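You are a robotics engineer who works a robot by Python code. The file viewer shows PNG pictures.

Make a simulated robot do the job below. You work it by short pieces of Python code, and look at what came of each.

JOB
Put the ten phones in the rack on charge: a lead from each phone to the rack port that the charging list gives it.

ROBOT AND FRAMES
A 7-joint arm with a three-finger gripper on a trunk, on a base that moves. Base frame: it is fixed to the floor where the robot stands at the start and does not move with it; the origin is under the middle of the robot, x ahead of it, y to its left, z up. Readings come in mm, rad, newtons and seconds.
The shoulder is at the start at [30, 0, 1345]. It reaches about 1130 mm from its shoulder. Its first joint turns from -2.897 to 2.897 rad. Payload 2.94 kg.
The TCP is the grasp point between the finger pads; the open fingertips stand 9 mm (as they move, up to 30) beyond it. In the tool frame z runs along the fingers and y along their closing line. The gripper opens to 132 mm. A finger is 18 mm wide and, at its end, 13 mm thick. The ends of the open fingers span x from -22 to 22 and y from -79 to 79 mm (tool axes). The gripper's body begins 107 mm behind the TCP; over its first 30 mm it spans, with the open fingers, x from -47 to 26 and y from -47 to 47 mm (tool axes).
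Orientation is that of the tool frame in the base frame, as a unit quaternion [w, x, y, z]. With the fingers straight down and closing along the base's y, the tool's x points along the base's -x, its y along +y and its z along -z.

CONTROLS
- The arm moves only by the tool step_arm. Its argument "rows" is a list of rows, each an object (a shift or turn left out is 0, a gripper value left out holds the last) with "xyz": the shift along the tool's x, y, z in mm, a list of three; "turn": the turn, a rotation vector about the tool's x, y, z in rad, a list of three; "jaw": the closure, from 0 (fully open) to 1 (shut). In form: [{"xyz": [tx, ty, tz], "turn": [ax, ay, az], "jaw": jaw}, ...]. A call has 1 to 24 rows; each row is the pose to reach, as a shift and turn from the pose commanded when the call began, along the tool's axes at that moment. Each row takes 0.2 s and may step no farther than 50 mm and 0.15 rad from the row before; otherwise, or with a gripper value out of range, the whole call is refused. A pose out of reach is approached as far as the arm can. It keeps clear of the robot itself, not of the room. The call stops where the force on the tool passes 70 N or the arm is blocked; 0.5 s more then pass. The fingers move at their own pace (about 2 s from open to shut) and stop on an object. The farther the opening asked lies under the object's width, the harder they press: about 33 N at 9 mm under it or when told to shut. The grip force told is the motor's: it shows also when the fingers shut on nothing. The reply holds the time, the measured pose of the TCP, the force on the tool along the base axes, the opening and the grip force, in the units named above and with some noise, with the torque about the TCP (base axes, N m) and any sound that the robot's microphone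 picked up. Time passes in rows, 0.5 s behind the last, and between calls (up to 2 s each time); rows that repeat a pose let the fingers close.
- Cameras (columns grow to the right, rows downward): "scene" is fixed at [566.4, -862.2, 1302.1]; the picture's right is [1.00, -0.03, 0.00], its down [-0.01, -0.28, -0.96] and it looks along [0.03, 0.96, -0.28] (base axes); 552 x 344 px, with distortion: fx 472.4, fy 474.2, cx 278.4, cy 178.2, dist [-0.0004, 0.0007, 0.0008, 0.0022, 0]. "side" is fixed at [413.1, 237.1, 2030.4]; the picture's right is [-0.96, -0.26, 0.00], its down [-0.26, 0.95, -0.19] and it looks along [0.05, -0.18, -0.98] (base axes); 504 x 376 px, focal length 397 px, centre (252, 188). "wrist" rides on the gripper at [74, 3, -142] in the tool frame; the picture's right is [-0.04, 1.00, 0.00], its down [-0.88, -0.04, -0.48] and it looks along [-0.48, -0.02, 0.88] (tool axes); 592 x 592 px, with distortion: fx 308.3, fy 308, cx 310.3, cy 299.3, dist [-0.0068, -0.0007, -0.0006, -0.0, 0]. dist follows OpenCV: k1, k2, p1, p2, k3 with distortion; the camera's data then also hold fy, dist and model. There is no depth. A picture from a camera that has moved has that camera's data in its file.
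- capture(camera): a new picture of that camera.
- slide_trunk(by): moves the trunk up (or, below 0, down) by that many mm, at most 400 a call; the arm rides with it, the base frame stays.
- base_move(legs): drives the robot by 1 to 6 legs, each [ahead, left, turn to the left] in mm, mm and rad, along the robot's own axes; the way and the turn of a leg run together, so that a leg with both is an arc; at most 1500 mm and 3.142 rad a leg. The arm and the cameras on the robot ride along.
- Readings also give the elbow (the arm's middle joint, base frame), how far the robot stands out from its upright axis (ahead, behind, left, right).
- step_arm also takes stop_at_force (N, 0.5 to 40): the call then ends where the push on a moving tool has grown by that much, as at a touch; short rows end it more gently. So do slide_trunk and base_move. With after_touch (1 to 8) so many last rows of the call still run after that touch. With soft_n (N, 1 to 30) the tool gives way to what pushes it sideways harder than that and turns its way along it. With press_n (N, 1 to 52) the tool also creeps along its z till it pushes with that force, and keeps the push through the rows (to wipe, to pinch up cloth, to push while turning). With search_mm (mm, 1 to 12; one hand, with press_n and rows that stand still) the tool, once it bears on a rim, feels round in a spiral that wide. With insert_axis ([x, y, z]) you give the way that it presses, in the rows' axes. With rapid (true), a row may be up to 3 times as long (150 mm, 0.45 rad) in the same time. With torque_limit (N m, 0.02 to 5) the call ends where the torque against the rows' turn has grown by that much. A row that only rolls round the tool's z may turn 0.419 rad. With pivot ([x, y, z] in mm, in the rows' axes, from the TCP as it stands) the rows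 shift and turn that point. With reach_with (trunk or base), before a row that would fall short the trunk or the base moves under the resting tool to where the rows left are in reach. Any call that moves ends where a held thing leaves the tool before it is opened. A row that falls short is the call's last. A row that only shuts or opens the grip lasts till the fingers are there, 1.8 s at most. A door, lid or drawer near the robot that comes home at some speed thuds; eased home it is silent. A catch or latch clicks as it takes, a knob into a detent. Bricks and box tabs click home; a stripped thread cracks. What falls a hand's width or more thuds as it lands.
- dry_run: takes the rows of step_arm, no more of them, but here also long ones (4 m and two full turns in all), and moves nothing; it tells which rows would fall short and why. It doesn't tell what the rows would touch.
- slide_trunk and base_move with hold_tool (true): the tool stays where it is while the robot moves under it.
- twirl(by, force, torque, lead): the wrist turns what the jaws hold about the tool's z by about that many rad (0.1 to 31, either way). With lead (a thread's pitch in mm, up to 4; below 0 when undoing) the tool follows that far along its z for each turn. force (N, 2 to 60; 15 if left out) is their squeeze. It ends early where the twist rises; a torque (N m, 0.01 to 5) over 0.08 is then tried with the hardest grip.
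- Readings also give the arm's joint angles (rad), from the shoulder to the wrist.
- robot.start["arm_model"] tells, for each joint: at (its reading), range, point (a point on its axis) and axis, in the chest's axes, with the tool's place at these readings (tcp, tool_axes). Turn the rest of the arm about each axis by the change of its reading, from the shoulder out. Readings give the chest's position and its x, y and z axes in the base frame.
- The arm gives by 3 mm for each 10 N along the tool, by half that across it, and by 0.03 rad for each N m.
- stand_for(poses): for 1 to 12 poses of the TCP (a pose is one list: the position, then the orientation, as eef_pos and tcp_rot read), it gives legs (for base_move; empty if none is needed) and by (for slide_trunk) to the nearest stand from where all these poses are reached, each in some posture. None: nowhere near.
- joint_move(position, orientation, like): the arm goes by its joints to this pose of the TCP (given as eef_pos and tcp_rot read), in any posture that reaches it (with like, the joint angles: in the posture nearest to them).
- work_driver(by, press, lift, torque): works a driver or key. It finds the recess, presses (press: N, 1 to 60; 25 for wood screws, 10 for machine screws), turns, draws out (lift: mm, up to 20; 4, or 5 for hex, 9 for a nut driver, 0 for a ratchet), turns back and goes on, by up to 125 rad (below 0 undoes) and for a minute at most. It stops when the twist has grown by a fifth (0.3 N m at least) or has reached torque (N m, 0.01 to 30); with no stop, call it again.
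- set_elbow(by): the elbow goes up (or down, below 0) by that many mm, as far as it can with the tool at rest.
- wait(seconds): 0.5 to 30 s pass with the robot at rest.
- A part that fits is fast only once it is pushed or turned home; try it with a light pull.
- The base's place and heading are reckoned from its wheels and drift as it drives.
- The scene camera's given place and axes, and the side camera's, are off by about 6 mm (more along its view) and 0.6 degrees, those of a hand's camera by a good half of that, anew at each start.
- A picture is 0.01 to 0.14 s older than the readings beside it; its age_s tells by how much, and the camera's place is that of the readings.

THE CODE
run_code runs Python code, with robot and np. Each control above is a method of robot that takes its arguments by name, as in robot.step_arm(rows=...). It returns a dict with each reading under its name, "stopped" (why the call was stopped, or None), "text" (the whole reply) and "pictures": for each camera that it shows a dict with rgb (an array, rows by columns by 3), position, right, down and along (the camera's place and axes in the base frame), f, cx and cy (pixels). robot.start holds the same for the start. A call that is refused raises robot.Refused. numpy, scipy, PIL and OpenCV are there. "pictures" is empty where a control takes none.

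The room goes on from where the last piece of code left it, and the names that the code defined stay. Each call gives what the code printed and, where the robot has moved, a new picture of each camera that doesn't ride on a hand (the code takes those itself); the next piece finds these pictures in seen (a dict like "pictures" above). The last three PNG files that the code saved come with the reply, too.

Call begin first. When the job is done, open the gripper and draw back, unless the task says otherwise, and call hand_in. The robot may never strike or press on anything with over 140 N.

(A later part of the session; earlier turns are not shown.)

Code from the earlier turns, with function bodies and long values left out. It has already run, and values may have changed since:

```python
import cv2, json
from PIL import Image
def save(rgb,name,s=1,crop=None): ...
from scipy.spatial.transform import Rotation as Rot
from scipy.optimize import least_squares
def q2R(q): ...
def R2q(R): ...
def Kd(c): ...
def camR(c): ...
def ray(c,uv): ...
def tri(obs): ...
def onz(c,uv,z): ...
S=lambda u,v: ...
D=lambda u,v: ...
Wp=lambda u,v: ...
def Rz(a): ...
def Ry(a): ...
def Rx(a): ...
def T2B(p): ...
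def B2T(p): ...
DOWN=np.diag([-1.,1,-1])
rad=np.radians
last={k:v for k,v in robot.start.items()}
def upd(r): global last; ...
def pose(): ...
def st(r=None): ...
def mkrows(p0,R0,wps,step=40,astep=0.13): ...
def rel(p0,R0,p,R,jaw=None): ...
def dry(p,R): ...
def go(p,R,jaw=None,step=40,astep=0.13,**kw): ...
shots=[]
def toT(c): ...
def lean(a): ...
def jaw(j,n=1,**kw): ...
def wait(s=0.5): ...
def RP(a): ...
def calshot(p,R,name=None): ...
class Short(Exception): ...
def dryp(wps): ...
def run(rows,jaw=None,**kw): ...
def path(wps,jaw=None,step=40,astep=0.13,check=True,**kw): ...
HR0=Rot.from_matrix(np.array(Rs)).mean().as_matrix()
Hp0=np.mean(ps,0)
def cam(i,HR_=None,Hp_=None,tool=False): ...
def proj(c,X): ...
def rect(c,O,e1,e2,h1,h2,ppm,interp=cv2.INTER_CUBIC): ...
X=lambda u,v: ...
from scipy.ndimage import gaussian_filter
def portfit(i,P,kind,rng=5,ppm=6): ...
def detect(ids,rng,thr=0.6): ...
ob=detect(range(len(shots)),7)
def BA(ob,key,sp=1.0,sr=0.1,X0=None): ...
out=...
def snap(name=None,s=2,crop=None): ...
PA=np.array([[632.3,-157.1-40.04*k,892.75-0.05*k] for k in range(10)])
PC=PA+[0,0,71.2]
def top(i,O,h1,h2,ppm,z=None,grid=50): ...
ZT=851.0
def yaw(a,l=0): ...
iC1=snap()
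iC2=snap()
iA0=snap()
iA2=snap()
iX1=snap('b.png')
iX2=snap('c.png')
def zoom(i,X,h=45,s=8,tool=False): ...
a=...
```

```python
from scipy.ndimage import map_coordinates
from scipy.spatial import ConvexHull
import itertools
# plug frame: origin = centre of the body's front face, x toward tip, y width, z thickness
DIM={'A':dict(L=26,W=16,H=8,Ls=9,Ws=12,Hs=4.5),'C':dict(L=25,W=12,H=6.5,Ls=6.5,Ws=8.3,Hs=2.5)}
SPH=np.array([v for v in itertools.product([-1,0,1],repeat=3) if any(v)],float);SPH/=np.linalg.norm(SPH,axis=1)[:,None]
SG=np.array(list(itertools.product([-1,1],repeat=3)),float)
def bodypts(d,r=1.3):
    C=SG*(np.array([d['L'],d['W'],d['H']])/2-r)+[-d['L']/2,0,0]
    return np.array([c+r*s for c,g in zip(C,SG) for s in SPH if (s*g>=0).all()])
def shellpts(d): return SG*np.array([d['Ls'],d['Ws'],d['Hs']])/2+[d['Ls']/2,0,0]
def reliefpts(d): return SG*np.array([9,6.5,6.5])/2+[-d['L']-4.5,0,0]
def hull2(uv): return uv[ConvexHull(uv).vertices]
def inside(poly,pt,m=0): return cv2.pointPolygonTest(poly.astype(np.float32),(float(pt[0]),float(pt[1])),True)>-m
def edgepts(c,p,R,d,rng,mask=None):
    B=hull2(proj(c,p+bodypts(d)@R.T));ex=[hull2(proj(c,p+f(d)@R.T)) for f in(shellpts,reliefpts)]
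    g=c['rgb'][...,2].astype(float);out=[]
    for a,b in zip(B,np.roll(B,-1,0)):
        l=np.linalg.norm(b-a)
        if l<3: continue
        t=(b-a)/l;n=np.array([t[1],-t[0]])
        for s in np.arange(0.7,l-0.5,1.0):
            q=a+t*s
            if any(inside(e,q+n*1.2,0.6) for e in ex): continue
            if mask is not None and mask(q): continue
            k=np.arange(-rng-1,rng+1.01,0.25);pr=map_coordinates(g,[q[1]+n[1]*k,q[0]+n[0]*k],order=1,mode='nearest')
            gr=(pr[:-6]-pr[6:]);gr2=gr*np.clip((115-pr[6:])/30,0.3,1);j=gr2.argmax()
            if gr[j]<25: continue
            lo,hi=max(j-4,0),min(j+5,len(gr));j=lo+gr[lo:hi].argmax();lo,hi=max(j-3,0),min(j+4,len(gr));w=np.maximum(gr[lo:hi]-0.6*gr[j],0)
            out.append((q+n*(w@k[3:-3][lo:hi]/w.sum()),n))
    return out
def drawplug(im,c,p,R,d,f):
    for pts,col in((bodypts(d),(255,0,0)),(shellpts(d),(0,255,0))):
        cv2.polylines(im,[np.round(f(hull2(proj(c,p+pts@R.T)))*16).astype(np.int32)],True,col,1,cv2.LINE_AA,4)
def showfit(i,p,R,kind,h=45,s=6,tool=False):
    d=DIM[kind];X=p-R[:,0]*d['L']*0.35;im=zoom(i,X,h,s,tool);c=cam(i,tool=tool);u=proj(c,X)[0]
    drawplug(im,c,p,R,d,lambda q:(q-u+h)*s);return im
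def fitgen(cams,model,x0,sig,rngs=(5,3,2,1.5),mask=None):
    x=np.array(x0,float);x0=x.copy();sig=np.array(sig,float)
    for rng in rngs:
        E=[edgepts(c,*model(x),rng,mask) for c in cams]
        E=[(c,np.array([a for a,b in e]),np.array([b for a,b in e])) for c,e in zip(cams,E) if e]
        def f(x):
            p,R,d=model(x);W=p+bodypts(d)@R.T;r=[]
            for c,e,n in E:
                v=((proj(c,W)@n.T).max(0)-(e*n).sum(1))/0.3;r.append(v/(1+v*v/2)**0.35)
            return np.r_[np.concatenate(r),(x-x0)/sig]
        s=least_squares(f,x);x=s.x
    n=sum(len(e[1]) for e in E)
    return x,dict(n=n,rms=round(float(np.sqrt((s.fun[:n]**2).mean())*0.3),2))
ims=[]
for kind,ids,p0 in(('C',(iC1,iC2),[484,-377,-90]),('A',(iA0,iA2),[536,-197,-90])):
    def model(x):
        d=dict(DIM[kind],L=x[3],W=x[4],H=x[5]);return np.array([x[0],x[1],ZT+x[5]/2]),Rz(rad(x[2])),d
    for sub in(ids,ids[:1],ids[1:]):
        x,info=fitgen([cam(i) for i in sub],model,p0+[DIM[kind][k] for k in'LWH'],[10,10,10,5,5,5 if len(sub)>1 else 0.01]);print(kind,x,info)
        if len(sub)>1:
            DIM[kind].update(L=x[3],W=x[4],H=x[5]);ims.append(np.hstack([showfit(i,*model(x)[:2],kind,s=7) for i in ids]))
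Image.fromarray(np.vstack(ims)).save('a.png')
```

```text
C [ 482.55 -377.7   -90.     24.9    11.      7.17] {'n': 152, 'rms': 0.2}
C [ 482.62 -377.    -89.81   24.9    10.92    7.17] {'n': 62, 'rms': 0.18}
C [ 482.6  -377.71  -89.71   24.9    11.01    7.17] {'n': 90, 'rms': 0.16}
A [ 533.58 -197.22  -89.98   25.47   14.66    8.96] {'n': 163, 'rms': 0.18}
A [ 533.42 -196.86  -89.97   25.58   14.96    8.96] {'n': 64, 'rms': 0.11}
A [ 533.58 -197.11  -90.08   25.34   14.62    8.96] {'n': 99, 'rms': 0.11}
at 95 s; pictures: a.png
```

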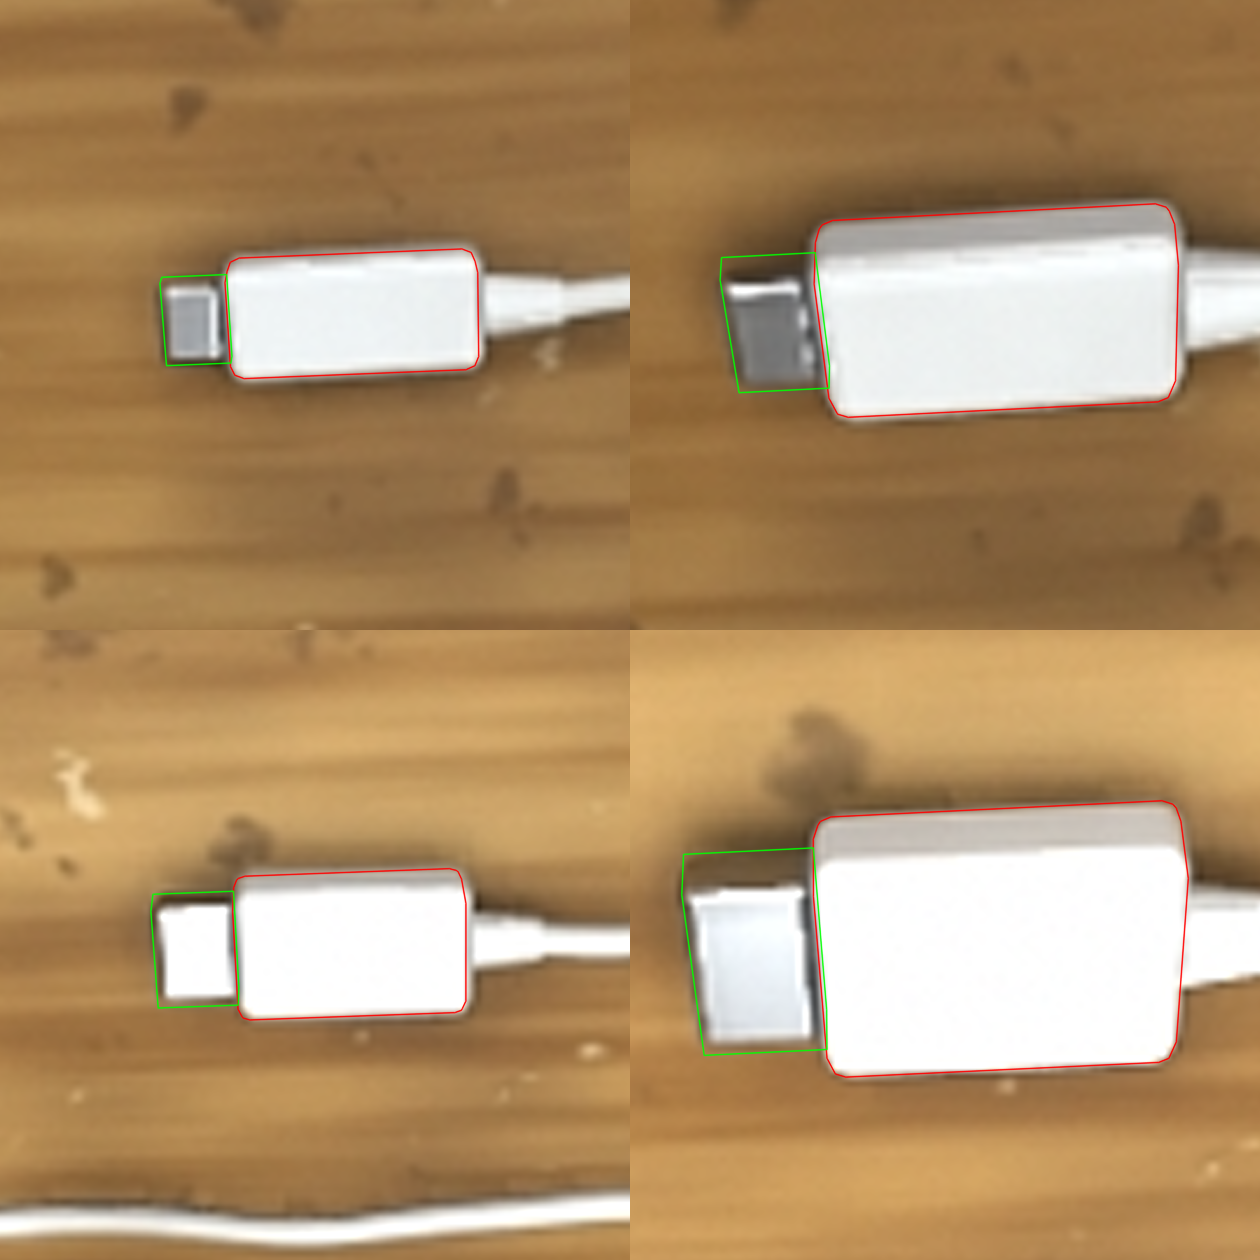

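```python
DIM={'A':dict(L=25.5,W=14.8,H=8.9,Ls=8.5,Ws=11.2,Hs=4.3),'C':dict(L=24.9,W=11.0,H=7.1,Ls=6.2,Ws=7.6,Hs=2.4)}
def J(w): return float(np.clip((132.5-w)/133,0,1))
def shift(d,n=None,hold=0,jaw=None,**kw):
    # relative move, d in table axes, from the commanded pose
    p0,R0=pose();d=np.array(d,float)
    n=n or max(1,int(np.ceil(np.linalg.norm(d)/30)))
    rows=[rel(p0,R0,p0+d*(k+1)/n,R0,jaw) for k in range(n)];rows+=[rows[-1]]*hold
    return upd(robot.step_arm(rows=rows,**kw))
def est():
    i=snap();return shots[i]['tp'],shots[i]['tR2'],i
def F():
    return B2T(last.get('mean force',last['contact_force']))
go([410,-280,925],yaw(90),jaw=J(24));go([410,-280,890],yaw(90));wait(.5);print(est()[0]);st()
r=shift([0,0,-16],16,stop_at_force=3);print(r['text']);wait(.5);print(est()[0],F())
for k in range(5):
    shift([0,0,0.6],1,hold=2);print(est()[0],F())
```

```text
[ 410.8  -280.91  889.66]
t 99.7 p [ 411.16 -280.31  889.  ] z [ 0.  0. -1.] x [-0. -1. -0.] F [ 0.17 -0.39 -0.2 ] w 24.0 gf 0.0 stop None q [ 0.25  0.68  0.    2.19  0.01  0.26 -2.2 ]
time: 103.0
eef_pos: [484.9, -114.0, 878.9]
tcp_rot: [-0.001, 0.825, -0.566, 0.0]
contact_force: [-0.5, -0.5, 1.8]
wrist_torque: [0.0, -0.01, 0.0]
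gripper_width: 24.0
gripper_force: 0.0
joint angles: [0.248, 0.703, 0.012, 2.178, 0.009, 0.246, -2.194]
elbow: [344.0, -81.2, 1538.6]
joints allow a turn about the tool's z of: [5.236, -0.873]
trunk travel left (down, up): [-292.0, 248.0]
robot x, y, heading: [0.8, -0.6, 0.003]
stands out: [542.0, 270.0, 273.0, 270.0]
chest position: [5.5, -0.2, 1227.1]
chest axes: [[1.0, 0.0, -0.0046], [0.0, 1.0, 0.0001], [0.0046, -0.0001, 1.0]]
stopped in row 14: the force on the tool changed by as much as was asked; the commanded pose now lies on the row's line, as far along as the tool got
[ 411.03 -281.84  878.92] [-0.4  0.   1.5]
[ 410.53 -280.7   880.68] [-0.14 -0.02 -0.01]
[ 410.59 -280.82  881.18] [-0.09  0.39 -0.33]
[ 410.15 -279.81  882.46] [-0.19 -0.26  0.03]
[ 410.11 -279.9   882.96] [0.1  0.   0.02]
[ 410.07 -280.62  882.27] [ 0.4  -0.12  0.15]
at 108 s; pictures: scene, side
```

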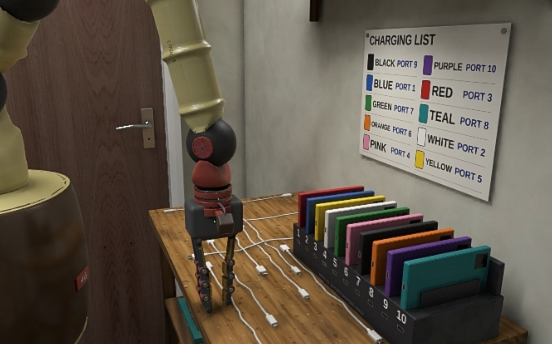

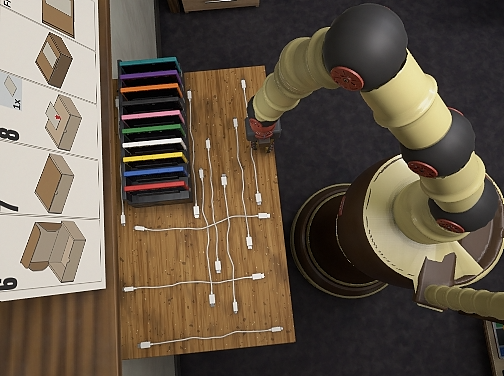

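```python
TIP=28.7
def coarse(i,kind,p0,dr=12,da=20,z=None):
    d=DIM[kind];c=cam(i);ppm=2;best=None;z=ZT+d['H']*0.55 if z is None else z
    a=np.arange(-round((d['L']/2+3)*ppm),round((d['L']/2+3)*ppm)+1)/ppm;b=np.arange(-round((d['W']/2+4)*ppm),round((d['W']/2+4)*ppm)+1)/ppm
    A,B=np.meshgrid(a,b);T=((abs(A)<=d['L']/2)&(abs(B)<=d['W']/2))*1.
    T=np.where(T>0,1.,np.where((abs(A)>d['L']/2)&(abs(B)<d['Ws']/2),-0.2,-1.)).astype(np.float32)
    C0=np.array([p0[0],p0[1],z])-Rz(rad(p0[2]))[:,0]*d['L']/2
    for an in np.arange(p0[2]-da,p0[2]+da+.1,2.5):
        R=Rz(rad(an));im=rect(c,C0,R[:,0],R[:,1],a[-1]+dr,b[-1]+dr,ppm)[...,2].astype(np.float32)
        s=cv2.matchTemplate(np.clip((im-150)/50,-1,1),T,cv2.TM_CCORR)/abs(T).sum()
        y,x=np.unravel_index(s.argmax(),s.shape)
        if best is None or s.max()>best[0]:
            P_=C0+R[:,0]*((x-(s.shape[1]-1)/2)/ppm+d['L']/2)+R[:,1]*(y-(s.shape[0]-1)/2)/ppm
            best=(float(s.max()),[P_[0],P_[1],an])
    return best
def findplug(i,kind,p0,dr=12,da=20):
    sc_,p1=coarse(i,kind,p0,dr,da) if dr else (0,p0);d=DIM[kind]
    model=lambda x:(np.array([x[0],x[1],ZT+d['H']/2]),Rz(rad(x[2])),d)
    x,info=fitgen([cam(i)],model,p1,[5,5,10],rngs=(3,2,1.5));info['sc']=round(sc_,2)
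    return x,info,showfit(i,*model(x)[:2],kind)
def grasp_pose(kind,x,front,al=0,h=0):
    # front: how far ahead of the finger axis the body's front face lies (along the plug axis)
    R=yaw(x[2],al);a=rad(al);ax=Rz(rad(x[2]))[:,0]
    zt=ZT+TIP*np.cos(a)+22*abs(np.sin(a))+h      # TCP height with lowest corner h above table
    s=(zt-(ZT+DIM[kind]['H']/2))/np.cos(a)        # tool z where finger axis meets plug axis
    P=np.array([x[0],x[1],ZT+DIM[kind]['H']/2])-ax*front
    return P-R[:,2]*s,R
go([410,-280,915],yaw(90))
x=[436.5,-111,91]
go(*grasp_pose('A',x,26,0,22));wait(.5);i=snap('b.png')
x,info,im=findplug(i,'A',x);print(x,info);Image.fromarray(im).save('a.png')
```

```text
[ 434.01 -109.62   98.25] {'n': 72, 'rms': 0.36, 'sc': 0.76}
at 110 s; pictures: scene, side, b.png, a.png
```

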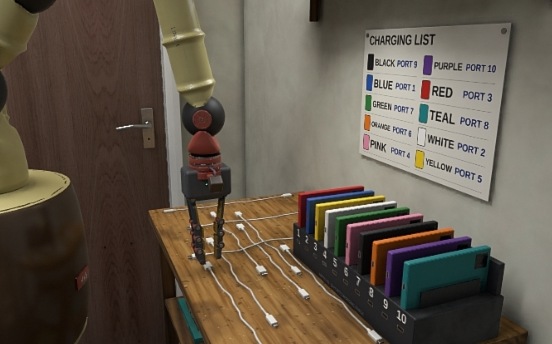

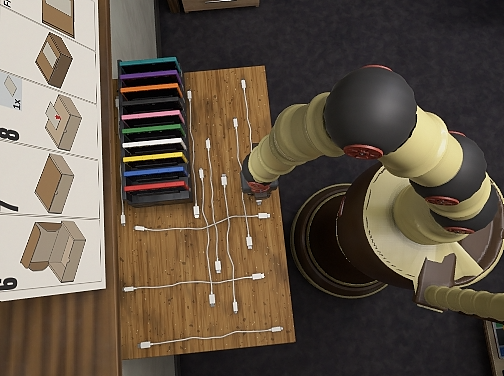

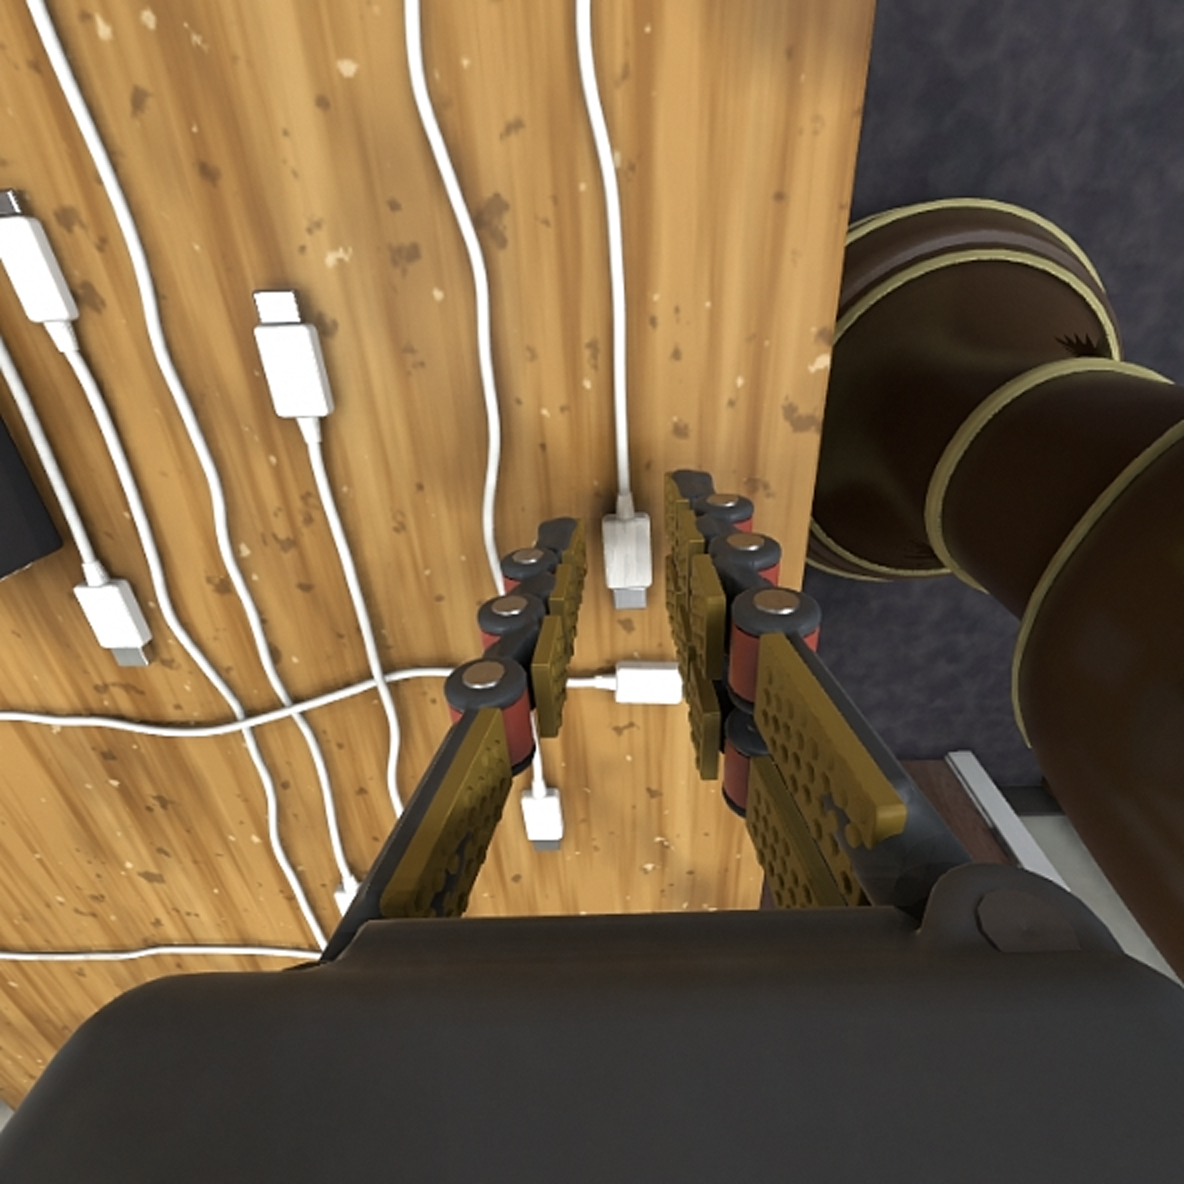

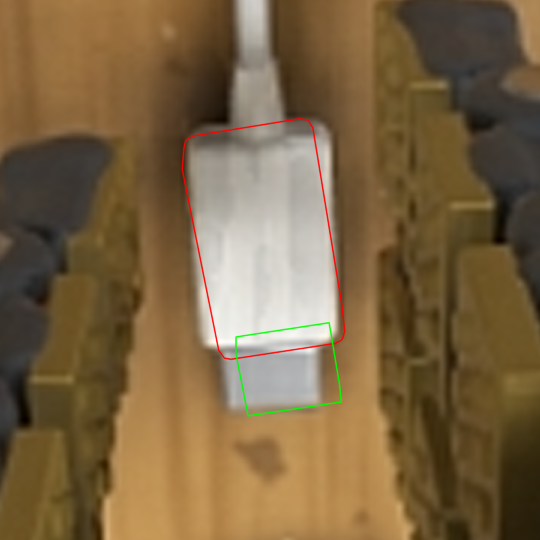

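```python
def feat(rgb):
    f=rgb.astype(np.float32);return f[...,2]-0.42*f[...,0]
def edgepts(c,p,R,d,rng,mask=None):
    B=hull2(proj(c,p+bodypts(d)@R.T));ex=[hull2(proj(c,p+f(d)@R.T)) for f in(shellpts,reliefpts)]
    g=feat(c['rgb']);out=[]
    for a,b in zip(B,np.roll(B,-1,0)):
        l=np.linalg.norm(b-a)
        if l<3: continue
        t=(b-a)/l;n=np.array([t[1],-t[0]])
        for s in np.arange(0.7,l-0.5,1.0):
            q=a+t*s
            if any(inside(e,q+n*1.2,0.6) for e in ex): continue
            if mask is not None and mask(q): continue
            k=np.arange(-rng-1,rng+1.01,0.25);pr=map_coordinates(g,[q[1]+n[1]*k,q[0]+n[0]*k],order=1,mode='nearest')
            gr=(pr[:-6]-pr[6:]);gr2=gr*np.clip((60-pr[6:])/30,0.3,1);j=gr2.argmax()
            if gr[j]<14: continue
            lo,hi=max(j-3,0),min(j+4,len(gr));j=lo+gr[lo:hi].argmax();lo,hi=max(j-3,0),min(j+4,len(gr));w=np.maximum(gr[lo:hi]-0.6*gr[j],0)
            out.append((q+n*(w@k[3:-3][lo:hi]/w.sum()),n))
    return out
def fitgen(cams,model,x0,sig,rngs=(5,3,2,1.5),mask=None):
    x=np.array(x0,float);x0=x.copy();sig=np.array(sig,float)
    for it,rng in enumerate(rngs):
        E=[edgepts(c,*model(x),rng,mask) for c in cams]
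        E=[(c,np.array([a for a,b in e]),np.array([b for a,b in e])) for c,e in zip(cams,E) if e]
        k=2 if it==len(rngs)-1 else 20
        def f(x):
            p,R,d=model(x);W=p+bodypts(d)@R.T;r=[]
            for c,e,n in E:
                v=((proj(c,W)@n.T).max(0)-(e*n).sum(1))/0.3;r.append(v/(1+v*v/k)**0.3)
            return np.r_[np.concatenate(r),(x-x0)/sig]
        s=least_squares(f,x,diff_step=None,x_scale=1.0);x=s.x
    n=sum(len(e[1]) for e in E)
    return x,dict(n=n,rms=round(float(np.sqrt((s.fun[:n]**2).mean())*0.3),2))
def coarse(i,kind,p0,dr=12,da=20,z=None):
    d=DIM[kind];c=cam(i);ppm=2;best=None;z=ZT+d['H']*0.6 if z is None else z
    a=np.arange(-round((d['L']/2+3)*ppm),round((d['L']/2+3)*ppm)+1)/ppm;b=np.arange(-round((d['W']/2+4)*ppm),round((d['W']/2+4)*ppm)+1)/ppm
    A,B=np.meshgrid(a,b);T=((abs(A)<=d['L']/2+0.5)&(abs(B)<=d['W']/2))*1.
    T=np.where(T>0,1.,np.where((A>d['L']/2)&(abs(B)<d['Ws']/2)|(A<-d['L']/2)&(abs(B)<3),0,-1.)).astype(np.float32)
    C0=np.array([p0[0],p0[1],z])-Rz(rad(p0[2]))[:,0]*d['L']/2
    for an in np.arange(p0[2]-da,p0[2]+da+.1,2):
        R=Rz(rad(an));im=feat(rect(c,C0,R[:,0],R[:,1],a[-1]+dr,b[-1]+dr,ppm))
        s=cv2.matchTemplate(np.clip((im-45)/35,-1,1),T,cv2.TM_CCORR)/abs(T).sum()
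        y,x=np.unravel_index(s.argmax(),s.shape)
        if best is None or s.max()>best[0]:
            P_=C0+R[:,0]*((x-(s.shape[1]-1)/2)/ppm+d['L']/2)+R[:,1]*(y-(s.shape[0]-1)/2)/ppm
            best=(float(s.max()),[P_[0],P_[1],an])
    return best
def findplug(i,kind,p0,dr=12,da=20):
    sc_,p1=coarse(i,kind,p0,dr,da) if dr else (0,p0);d=DIM[kind]
    model=lambda x:(np.array([x[0],x[1],ZT+d['H']/2]),Rz(rad(x[2])),d)
    x,info=fitgen([cam(i)],model,p1,[5,5,10],rngs=(3,2.5,2,1.5));info['sc']=round(sc_,2)
    return x,info,showfit(i,*model(x)[:2],kind)
x,info,im=findplug(i,'A',[436.5,-111,91]);print(x,info)
x2,info,im2=findplug(iX1,'A',[436.5,-111,91]);print(x2,info)
Image.fromarray(np.hstack([im,im2])).save('a.png')
for kind,ids,p0 in(('C',(iC1,iC2),[482.5,-377.5,-90]),('A',(iA0,iA2),[533.5,-197,-90])):
    def model(x):
        d=dict(DIM[kind],L=x[3],W=x[4],H=x[5]);return np.array([x[0],x[1],ZT+x[5]/2]),Rz(rad(x[2])),d
    print(fitgen([cam(i) for i in ids],model,p0+[DIM[kind][k] for k in'LWH'],[10,10,10,5,5,5]))
```

```text
[ 433.5  -110.02  100.85] {'n': 71, 'rms': 0.49, 'sc': 0.85}
[ 434.78 -109.51   95.23] {'n': 93, 'rms': 0.43, 'sc': 0.83}
(array([ 482.54, -377.83,  -90.11,   24.91,   11.07,    7.12]), {'n': 153, 'rms': 0.21})
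(array([ 533.54, -197.27,  -90.08,   25.53,   14.62,    9.02]), {'n': 166, 'rms': 0.18})
at 110 s; pictures: a.png
```

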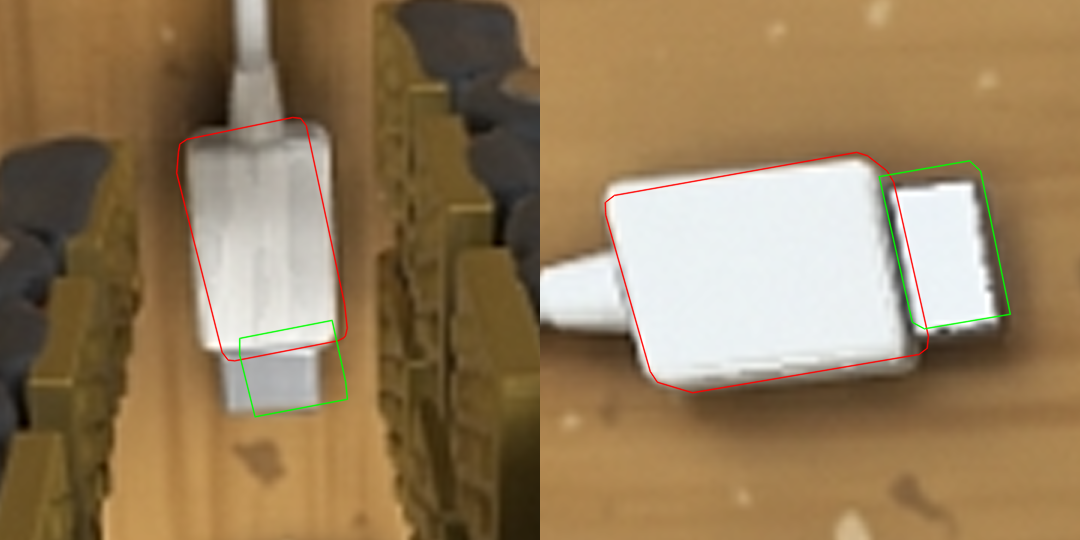

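```python
def edgepts(c,p,R,d,rng,mask=None):
    U=proj(c,p+bodypts(d)@R.T);iv=ConvexHull(U).vertices;ex=[hull2(proj(c,p+f(d)@R.T)) for f in(shellpts,reliefpts)]
    g=feat(c['rgb']);out=[]
    for ia,ib in zip(iv,np.roll(iv,-1)):
        a,b=U[ia],U[ib];l=np.linalg.norm(b-a)
        if l<3: continue
        t=(b-a)/l;n=np.array([t[1],-t[0]])
        for s in np.arange(0.7,l-0.5,1.0):
            q=a+t*s
            if any(inside(e,q+n*1.2,0.6) for e in ex): continue
            if mask is not None and mask(q): continue
            k=np.arange(-rng-1,rng+1.01,0.25);pr=map_coordinates(g,[q[1]+n[1]*k,q[0]+n[0]*k],order=1,mode='nearest')
            gr=(pr[:-6]-pr[6:]);gr2=gr*np.clip((60-pr[6:])/30,0.3,1);j=gr2.argmax()
            if gr[j]<14: continue
            lo,hi=max(j-3,0),min(j+4,len(gr));j=lo+gr[lo:hi].argmax();lo,hi=max(j-3,0),min(j+4,len(gr));w=np.maximum(gr[lo:hi]-0.6*gr[j],0)
            out.append(np.r_[q+n*(w@k[3:-3][lo:hi]/w.sum()),n,ia,ib,s/l])
    return np.array(out)
def fitgen(cams,model,x0,sig,rngs=(5,3,2,1.5),mask=None):
    x=np.array(x0,float);x0=x.copy();sig=np.array(sig,float)
    for it,rng in enumerate(rngs):
        E=[(c,edgepts(c,*model(x),rng,mask)) for c in cams];E=[(c,e) for c,e in E if len(e)]
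        k=2 if it==len(rngs)-1 else 10
        def f(x):
            p,R,d=model(x);W=p+bodypts(d)@R.T;r=[]
            for c,e in E:
                U=proj(c,W);q=U[e[:,4].astype(int)]*(1-e[:,6:])+U[e[:,5].astype(int)]*e[:,6:]
                v=((q-e[:,:2])*e[:,2:4]).sum(1)/0.3;r.append(v/(1+v*v/k)**0.3)
            return np.r_[np.concatenate(r),(x-x0)/sig]
        s=least_squares(f,x);x=s.x
    n=sum(len(e[1]) for e in E)
    return x,dict(n=n,rms=round(float(np.sqrt((s.fun[:n]**2).mean())*0.3),2))
for kind,ids,p0 in(('C',(iC1,iC2),[482.5,-377.5,-90]),('A',(iA0,iA2),[533.5,-197,-90])):
    def model(x):
        d=dict(DIM[kind],L=x[3],W=x[4],H=x[5]);return np.array([x[0],x[1],ZT+x[5]/2]),Rz(rad(x[2])),d
    xx,inf=fitgen([cam(i) for i in ids],model,p0+[DIM[kind][k] for k in'LWH'],[10,10,10,5,5,5]);print(xx,inf)
    DIM[kind].update(L=xx[3],W=xx[4],H=xx[5])
x,info,im=findplug(i,'A',[436.5,-111,91]);print(x,info)
x2,info,im2=findplug(iX1,'A',[436.5,-111,91]);print(x2,info)
Image.fromarray(np.hstack([im,im2])).save('a.png')
```

```text
[ 482.78 -377.82  -88.97   24.77   11.07    7.12] {'n': 152, 'rms': 0.11}
[ 533.45 -197.28  -90.44   25.54   14.59    9.06] {'n': 166, 'rms': 0.17}
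[ 435.11 -109.92   91.64] {'n': 72, 'rms': 0.48, 'sc': 0.85}
[ 435.42 -109.64   91.68] {'n': 94, 'rms': 0.42, 'sc': 0.83}
at 110 s; pictures: a.png
```

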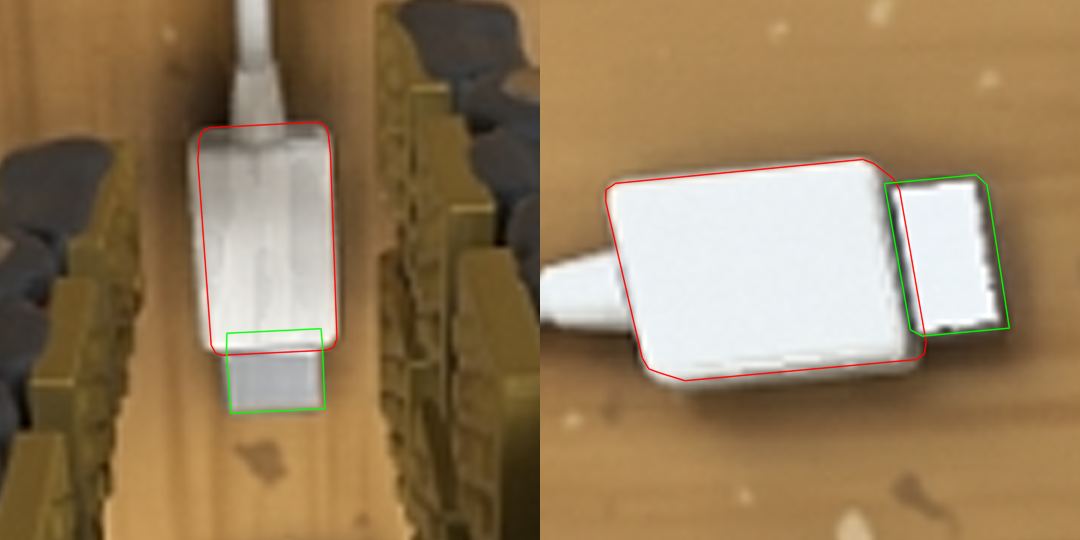

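```python
def fitdims(kind,items):
    inits=[findplug(i,kind,p,4,6)[0] for i,p in items]
    x=np.r_[[DIM[kind][k] for k in'LWH'],np.ravel(inits)]
    for rng in(2.5,2,1.5):
        mk=lambda x,j:(np.array([x[3+3*j],x[4+3*j],ZT+x[2]/2]),Rz(rad(x[5+3*j])),dict(DIM[kind],L=x[0],W=x[1],H=x[2]))
        cs=[cam(i) for i,_ in items];E=[edgepts(c,*mk(x,j),rng) for j,c in enumerate(cs)]
        def f(x):
            r=[]
            for j,(c,e) in enumerate(zip(cs,E)):
                p,R,d=mk(x,j);U=proj(c,p+bodypts(d)@R.T);q=U[e[:,4].astype(int)]*(1-e[:,6:])+U[e[:,5].astype(int)]*e[:,6:]
                r.append(((q-e[:,:2])*e[:,2:4]).sum(1))
            return np.concatenate(r)
        s=least_squares(f,x,loss='soft_l1',f_scale=0.3);x=s.x
    print(kind,x[:3],np.sqrt((s.fun**2).mean()));print(x[3:].reshape(-1,3));DIM[kind].update(L=x[0],W=x[1],H=x[2])
fitdims('A',[(i,[435,-110,91]),(iX1,[435,-110,91]),(iA0,[533.5,-197,-90]),(iA2,[533.5,-197,-90]),(i,[533.5,-197,-90]),(iX2,[452,106,180]),(iX1,[477,17,90]),(iX2,[477,17,90]),(iX1,[416,-66,178]),(10,[533.5,-197,-90])])
fitdims('C',[(iC1,[482.8,-377.8,-89]),(iC2,[482.8,-377.8,-89]),(iC1,[575,-317,-90]),(iC2,[575,-317,-90]),(iC1,[447,-506,-90]),(i,[602,-225,-90]),(iX2,[411,258,180]),(iA2,[602,-225,-90])])
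```

```text
A [25.47 15.61  7.59] 0.18574523628971487
[[ 435.52 -109.93   91.82]
 [ 435.65 -110.23   91.19]
 [ 533.64 -196.58  -90.67]
 [ 534.   -197.21  -90.43]
 [ 533.76 -196.6   -90.6 ]
 [ 452.39  105.63  181.84]
 [ 475.71   16.18   91.12]
 [ 476.48   16.53   91.15]
 [ 416.23  -66.86  175.46]
 [ 534.24 -196.02  -90.33]]
C [25.98 11.64  6.19] 0.3325209175768475
[[ 477.09  -25.49  -91.25]
 [ 483.12 -377.87  -88.89]
 [ 572.97  -88.47  -90.88]
 [ 573.69 -316.88  -88.02]
 [ 445.76 -504.42  -88.67]
 [ 601.26 -225.33  -88.09]
 [ 412.15  256.44  180.84]
 [ 601.95 -226.24  -87.8 ]]
at 110 s; pictures: none, as the robot has not moved
```

```python
DIM['C'].update(L=24.9,W=11.5,H=6.3)
fitdims('C',[(iC2,[482.8,-377.8,-89]),(iC2,[573.7,-317,-88]),(iC1,[446,-504,-89]),(i,[602,-225,-88]),(iX2,[412,256,181]),(iA2,[602,-226,-88])])
def correct(p,R,cur=None,**kw):
    # one relative step from the estimated pose to (p,R)
    p0,R0=cur if cur is not None else est()[:2]
    rows=[rel(p0,R0,a,b) for a,b in mkrows(p0,R0,[(p,R)],step=15,astep=0.06)]
    return upd(robot.step_arm(rows=rows+rows[-1:],**kw))
def lower_grip(kind,x,front,al=0,up=0.5):
    for h in(12,5):
        correct(*grasp_pose(kind,x,front,al,h),stop_at_force=4)
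        if last['stopped']: st();raise Short('touch on the way down')
        p,R,i=est();x,info,im=findplug(i,kind,x,4,6);print(x,info,'err',grasp_pose(kind,x,front,al,h)[0]-p)
    correct(*grasp_pose(kind,x,front,al,2.5),cur=(p,R),stop_at_force=4)
    r=shift([0,0,-5],10,stop_at_force=2)
    p,R,i=est();print('touch',bool(r['stopped']),'h',(p-grasp_pose(kind,x,front,al,0)[0]),F())
    return x,i
x,i=lower_grip('A',x,26)
save(shots[i]['rgb'],'a.png',4,(200,160,420,380))
```

```text
C [25.75 11.64  6.19] 0.30181335011129
[[ 483.12 -377.87  -88.89]
 [ 573.7  -316.88  -88.  ]
 [ 445.75 -504.26  -88.69]
 [ 601.24 -225.33  -88.13]
 [ 412.15  256.44  180.84]
 [ 601.95 -226.24  -87.8 ]]
[ 435.   -107.92   91.73] {'n': 75, 'rms': 0.23, 'sc': 0.91} err [0.54 3.44 0.54]
[ 435.28 -108.87   91.58] {'n': 78, 'rms': 0.2, 'sc': 0.85} err [-0.2  -1.88 -0.01]
touch True h [ 0.17 -1.1   0.96] [-1.1   0.21  0.8 ]
at 115 s; pictures: scene, side, a.png
```

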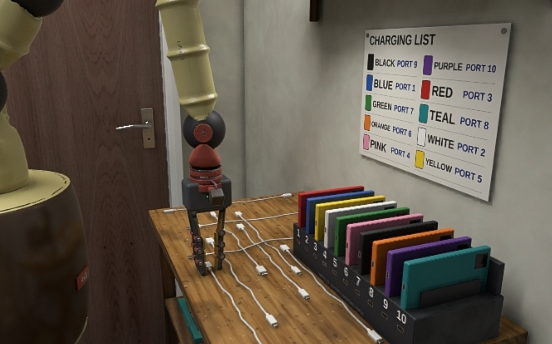

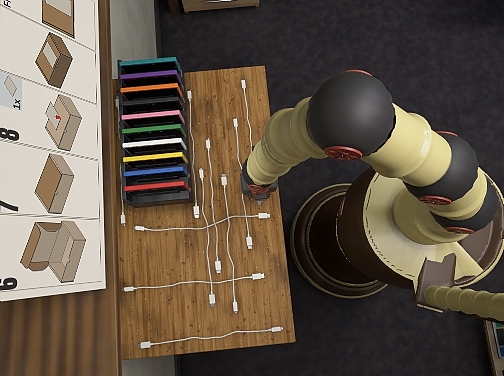

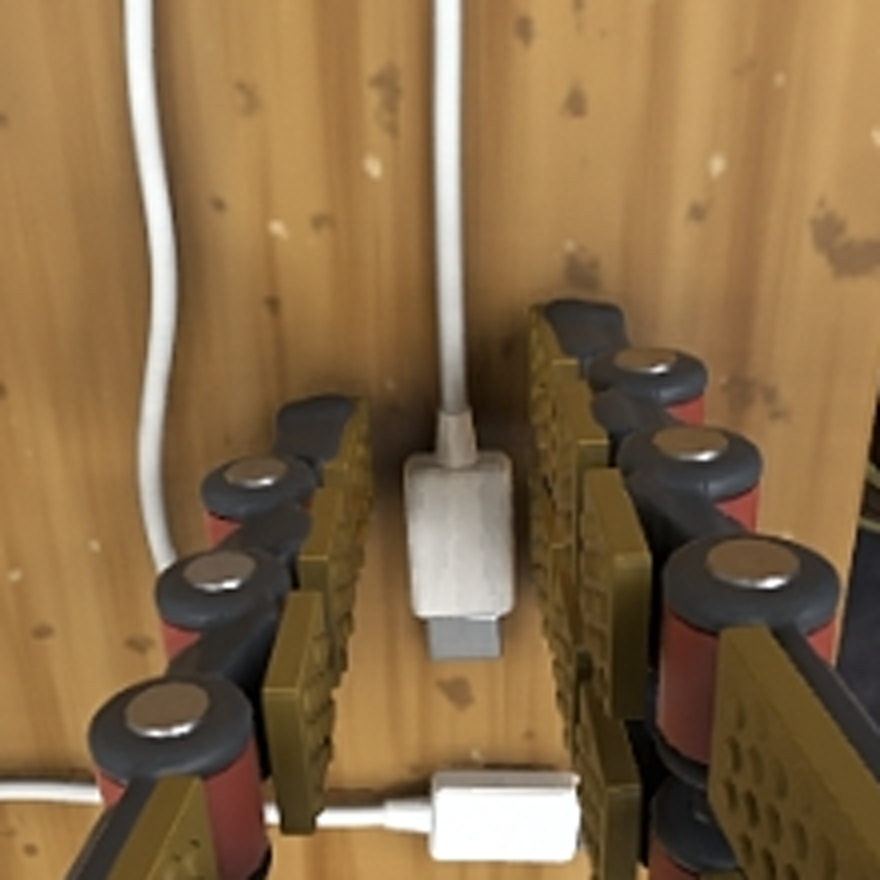

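```python
DIM['C'].update(L=25.2,W=11.6,H=6.2)
FLIP=np.diag([-1.,1,-1])
def hmodel(kind):
    # x = front centre (tool), pitch(al), yaw, roll in deg
    return lambda x:(np.array(x[:3]),Ry(rad(x[3]))@FLIP@Rz(rad(x[4]))@Rx(rad(x[5])),DIM[kind])
def inhand(i,kind,g0,sig=(3,2,0.3,0.7,3,0.5),rngs=(3,2,1.5)):
    m=hmodel(kind);g,info=fitgen([cam(i,tool=True)],m,g0,sig,rngs=rngs)
    return g,info,showfit(i,*m(g)[:2],kind,h=36,s=8,tool=True)
def g_from_table(i,kind,x):
    c=shots[i];p=c['tR2'].T@(np.array([x[0],x[1],ZT+DIM[kind]['H']/2])-c['tp']);ax=c['tR2'].T@Rz(rad(x[2]))[:,0]
    return np.r_[p,np.degrees(np.arctan2(ax[2],-ax[0])),0,0]
x,info,im0=findplug(i,'A',x,4,6);g0=g_from_table(i,'A',x);print(g0)
shift([0,0,0.3],1)
jaw(1);st();i=snap();g0[1]=0;g0[2]=TIP-3.8-0.3
g,info,im1=inhand(i,'A',g0);print(g,info)
shift([0,0,25],5);st();i=snap('b.png')
g,info,im2=inhand(i,'A',g0);print(g,info)
print(inhand(i,'A',g0,(3,2,3,5,3,5))[:2])
Image.fromarray(np.hstack([im1,im2])).save('a.png')
```

```text
[-29.88   0.62  25.81  -0.11   0.     0.  ]
t 116.8 p [ 436.43 -134.53  880.5 ] z [ 0. -0. -1.] x [ 0.03 -1.    0.  ] F [-0.24 -0.34  0.4 ] w 15.9 gf 32.4 stop None q [-0.07  0.63  0.09  2.25 -0.    0.17 -1.89]
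[-28.48  -0.64  24.53   0.03  -0.72   0.05] {'n': 77, 'rms': 0.27}
t 118.2 p [ 435.98 -135.97  904.6 ] z [ 0. -0. -1.] x [ 0.03 -1.    0.  ] F [-0.65  0.25 -0.7 ] w 15.9 gf 32.9 stop None q [-0.07  0.57  0.07  2.27 -0.    0.21 -1.89]
[-28.85  -0.55  24.64  -0.13  -0.23  -0.06] {'n': 78, 'rms': 0.28}
(array([-28.  ,  -0.5 ,  26.62,   9.02,  -0.24,   1.95]), {'n': 73, 'rms': 0.27})
at 118 s; pictures: scene, side, b.png, a.png
```

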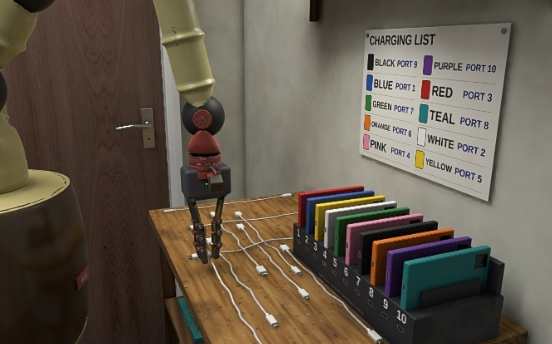

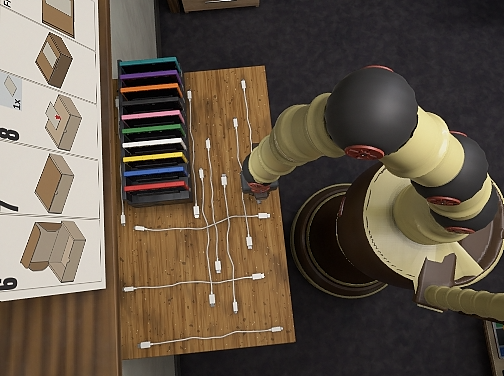

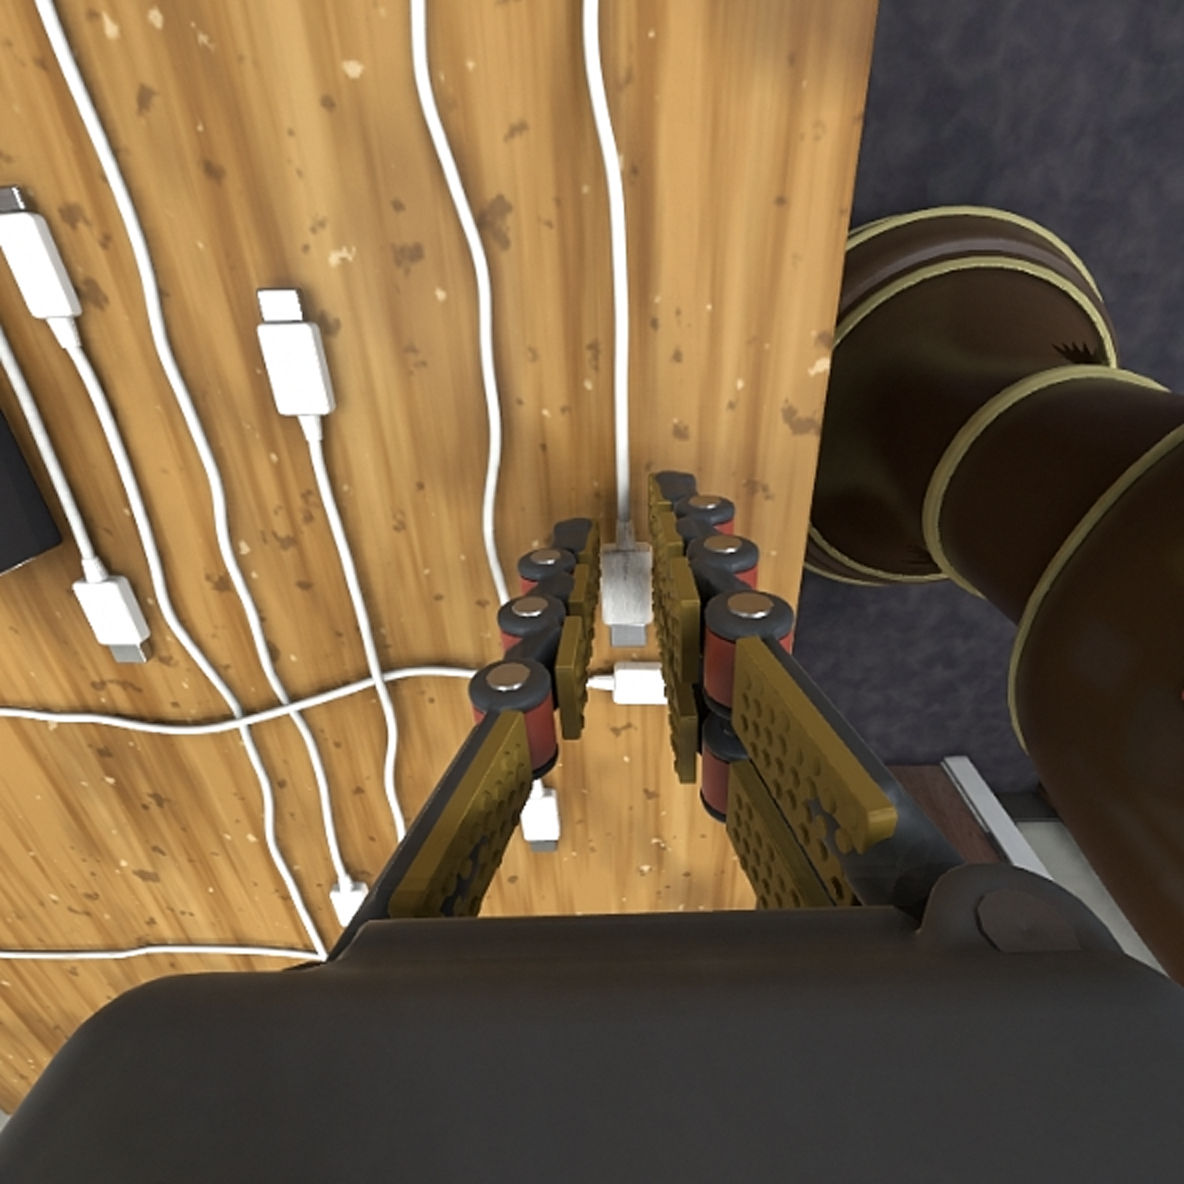

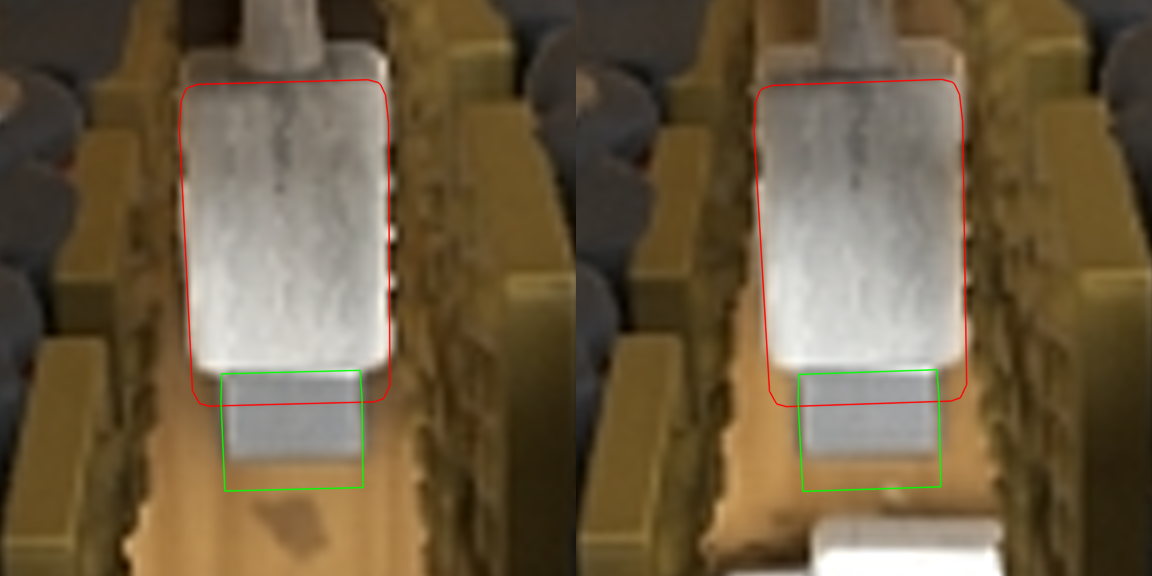

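```python
def reliefpts(d):
    an=np.arange(8)*np.pi/4
    return np.array([[-d['L']-l,r_*np.cos(a),r_*np.sin(a)] for l,r_ in((0,2.9),(8,2.2),(14,2)) for a in an])
def allpts(d): return np.r_[bodypts(d),shellpts(d)]
def samples(c,p,R,d):
    U=proj(c,p+allpts(d)@R.T);nb=len(U)-8;rl=hull2(proj(c,p+reliefpts(d)@R.T));HB=hull2(U[:nb]);out=[]
    for part,iv in((0,ConvexHull(U[:nb]).vertices),(1,nb+ConvexHull(U[nb:]).vertices)):
        for ia,ib in zip(iv,np.roll(iv,-1)):
            a,b=U[ia],U[ib];l=np.linalg.norm(b-a)
            if l<3: continue
            t=(b-a)/l;n=np.array([t[1],-t[0]])
            for s in np.arange(0.5,l-0.4,1.0):
                q=a+t*s
                if part==0 and inside(rl,q+n*1.0,0.3): continue
                if part==1 and inside(HB,q,1.5): continue
                out.append(np.r_[q,n,ia,ib,s/l,part])
    return np.array(out)
def axdir(c,p,R):
    e=proj(c,p+R[:,0])[0]-proj(c,p)[0];return e/np.linalg.norm(e)
def edgepts(c,p,R,d,rng,mask=None):
    g=feat(c['rgb']);out=[];ad=axdir(c,p,R)
    for sm in samples(c,p,R,d):
        q,n=sm[:2],sm[2:4]
        if sm[7]==1: continue
        k=np.arange(-rng-1,rng+1.01,0.25);pr=map_coordinates(g,[q[1]+n[1]*k,q[0]+n[0]*k],order=1,mode='nearest')
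        gr=(pr[:-6]-pr[6:]);gr2=gr*(np.clip((60-pr[6:])/30,0.3,1) if n@ad<0.7 else 1);j=gr2.argmax()
        if gr[j]<10: continue
        lo,hi=max(j-3,0),min(j+4,len(gr));j=lo+gr[lo:hi].argmax();lo,hi=max(j-3,0),min(j+4,len(gr));w=np.maximum(gr[lo:hi]-0.6*gr[j],0)
        out.append(np.r_[q+n*(w@k[3:-3][lo:hi]/w.sum()),sm[2:7]])
    return np.array(out)
def along(c,p,R,d,rng=5):
    g=feat(c['rgb']);S_=samples(c,p,R,d);ad=axdir(c,p,R);S_=S_[abs(S_[:,2:4]@ad)>0.7];res=[]
    grp=np.where(S_[:,7]==1,2,np.where(S_[:,2:4]@ad>0,1,0));W=allpts(d)@R.T
    for s in np.arange(-rng,rng+.01,0.25):
        U=proj(c,p+R[:,0]*s+W);q=U[S_[:,4].astype(int)]*(1-S_[:,6:7])+U[S_[:,5].astype(int)]*S_[:,6:7];n=S_[:,2:4]
        v=lambda k:map_coordinates(g,[q[:,1]+n[:,1]*k,q[:,0]+n[:,0]*k],order=1,mode='nearest')
        gr=v(-0.9)-v(0.9)
        res.append((sum(np.sqrt(max(gr[grp==k].mean(),0))*(0.6 if k==2 else 1) for k in range(3) if (grp==k).any()),s))
    return max(res)[1]
def findplug(i,kind,p0,dr=12,da=20):
    sc_,p1=coarse(i,kind,p0,dr,da) if dr else (0,p0);d=DIM[kind];c=cam(i)
    model=lambda x:(np.array([x[0],x[1],ZT+d['H']/2]),Rz(rad(x[2])),d)
    x,info=fitgen([c],model,p1,[2,2,10],rngs=(3,2))
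    x[:2]+=Rz(rad(x[2]))[:2,0]*along(c,*model(x))
    x,info=fitgen([c],model,x,[1,1,10],rngs=(1.5,1.25));info['sc']=round(sc_,2)
    return x,info,showfit(i,*model(x)[:2],kind)
def inhand(i,kind,g0,sig=(2,2,0.1,0.2,3,0.3)):
    m=hmodel(kind);c=cam(i,tool=True);g=np.array(g0,float)
    g[:3]+=m(g)[1][:,0]*along(c,*m(g))
    g,info=fitgen([c],m,g,sig,rngs=(2,1.5,1.25))
    return g,info,showfit(i,*m(g)[:2],kind,h=36,s=8,tool=True)
n=len(shots);ims=[]
for j in range(n-7,n-2):
    x,info,im=findplug(j,'A',[435.5,-110,91.5],4,6);print(j,x,info,g_from_table(j,'A',x));ims.append(im)
g0=np.array([-27,-0.5,24.9,0,0,0])
g,info,im1=inhand(n-2,'A',g0);print(g,info)
g,info,im2=inhand(n-1,'A',g0);print(g,info)
Image.fromarray(np.hstack(ims[-3:])).save('a.png');Image.fromarray(np.hstack([im1,im2])).save('b.png')
```

```text
37 [ 435.5  -109.98   91.93] {'n': 88, 'rms': 0.18, 'sc': 0.9} [-25.26   0.38  49.74   0.22   0.     0.  ]
38 [ 435.12 -110.07   91.44] {'n': 97, 'rms': 0.2, 'sc': 0.91} [-27.12  -0.82  36.47   0.22   0.     0.  ]
39 [ 435.12 -110.07   91.44] {'n': 97, 'rms': 0.2, 'sc': 0.9} [-27.12  -0.82  36.47   0.22   0.     0.  ]
40 [ 435.31 -108.88   91.47] {'n': 104, 'rms': 0.26, 'sc': 0.85} [-24.11   0.16  29.91  -0.     0.     0.  ]
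41 [ 434.95 -108.67   91.54] {'n': 103, 'rms': 0.3, 'sc': 0.85} [-27.36   0.58  25.81  -0.11   0.     0.  ]
[-25.64  -0.66  24.86  -0.03  -1.01   0.05] {'n': 103, 'rms': 0.25}
[-25.6   -0.67  24.86  -0.04  -0.97   0.08] {'n': 103, 'rms': 0.26}
at 118 s; pictures: a.png, b.png
```

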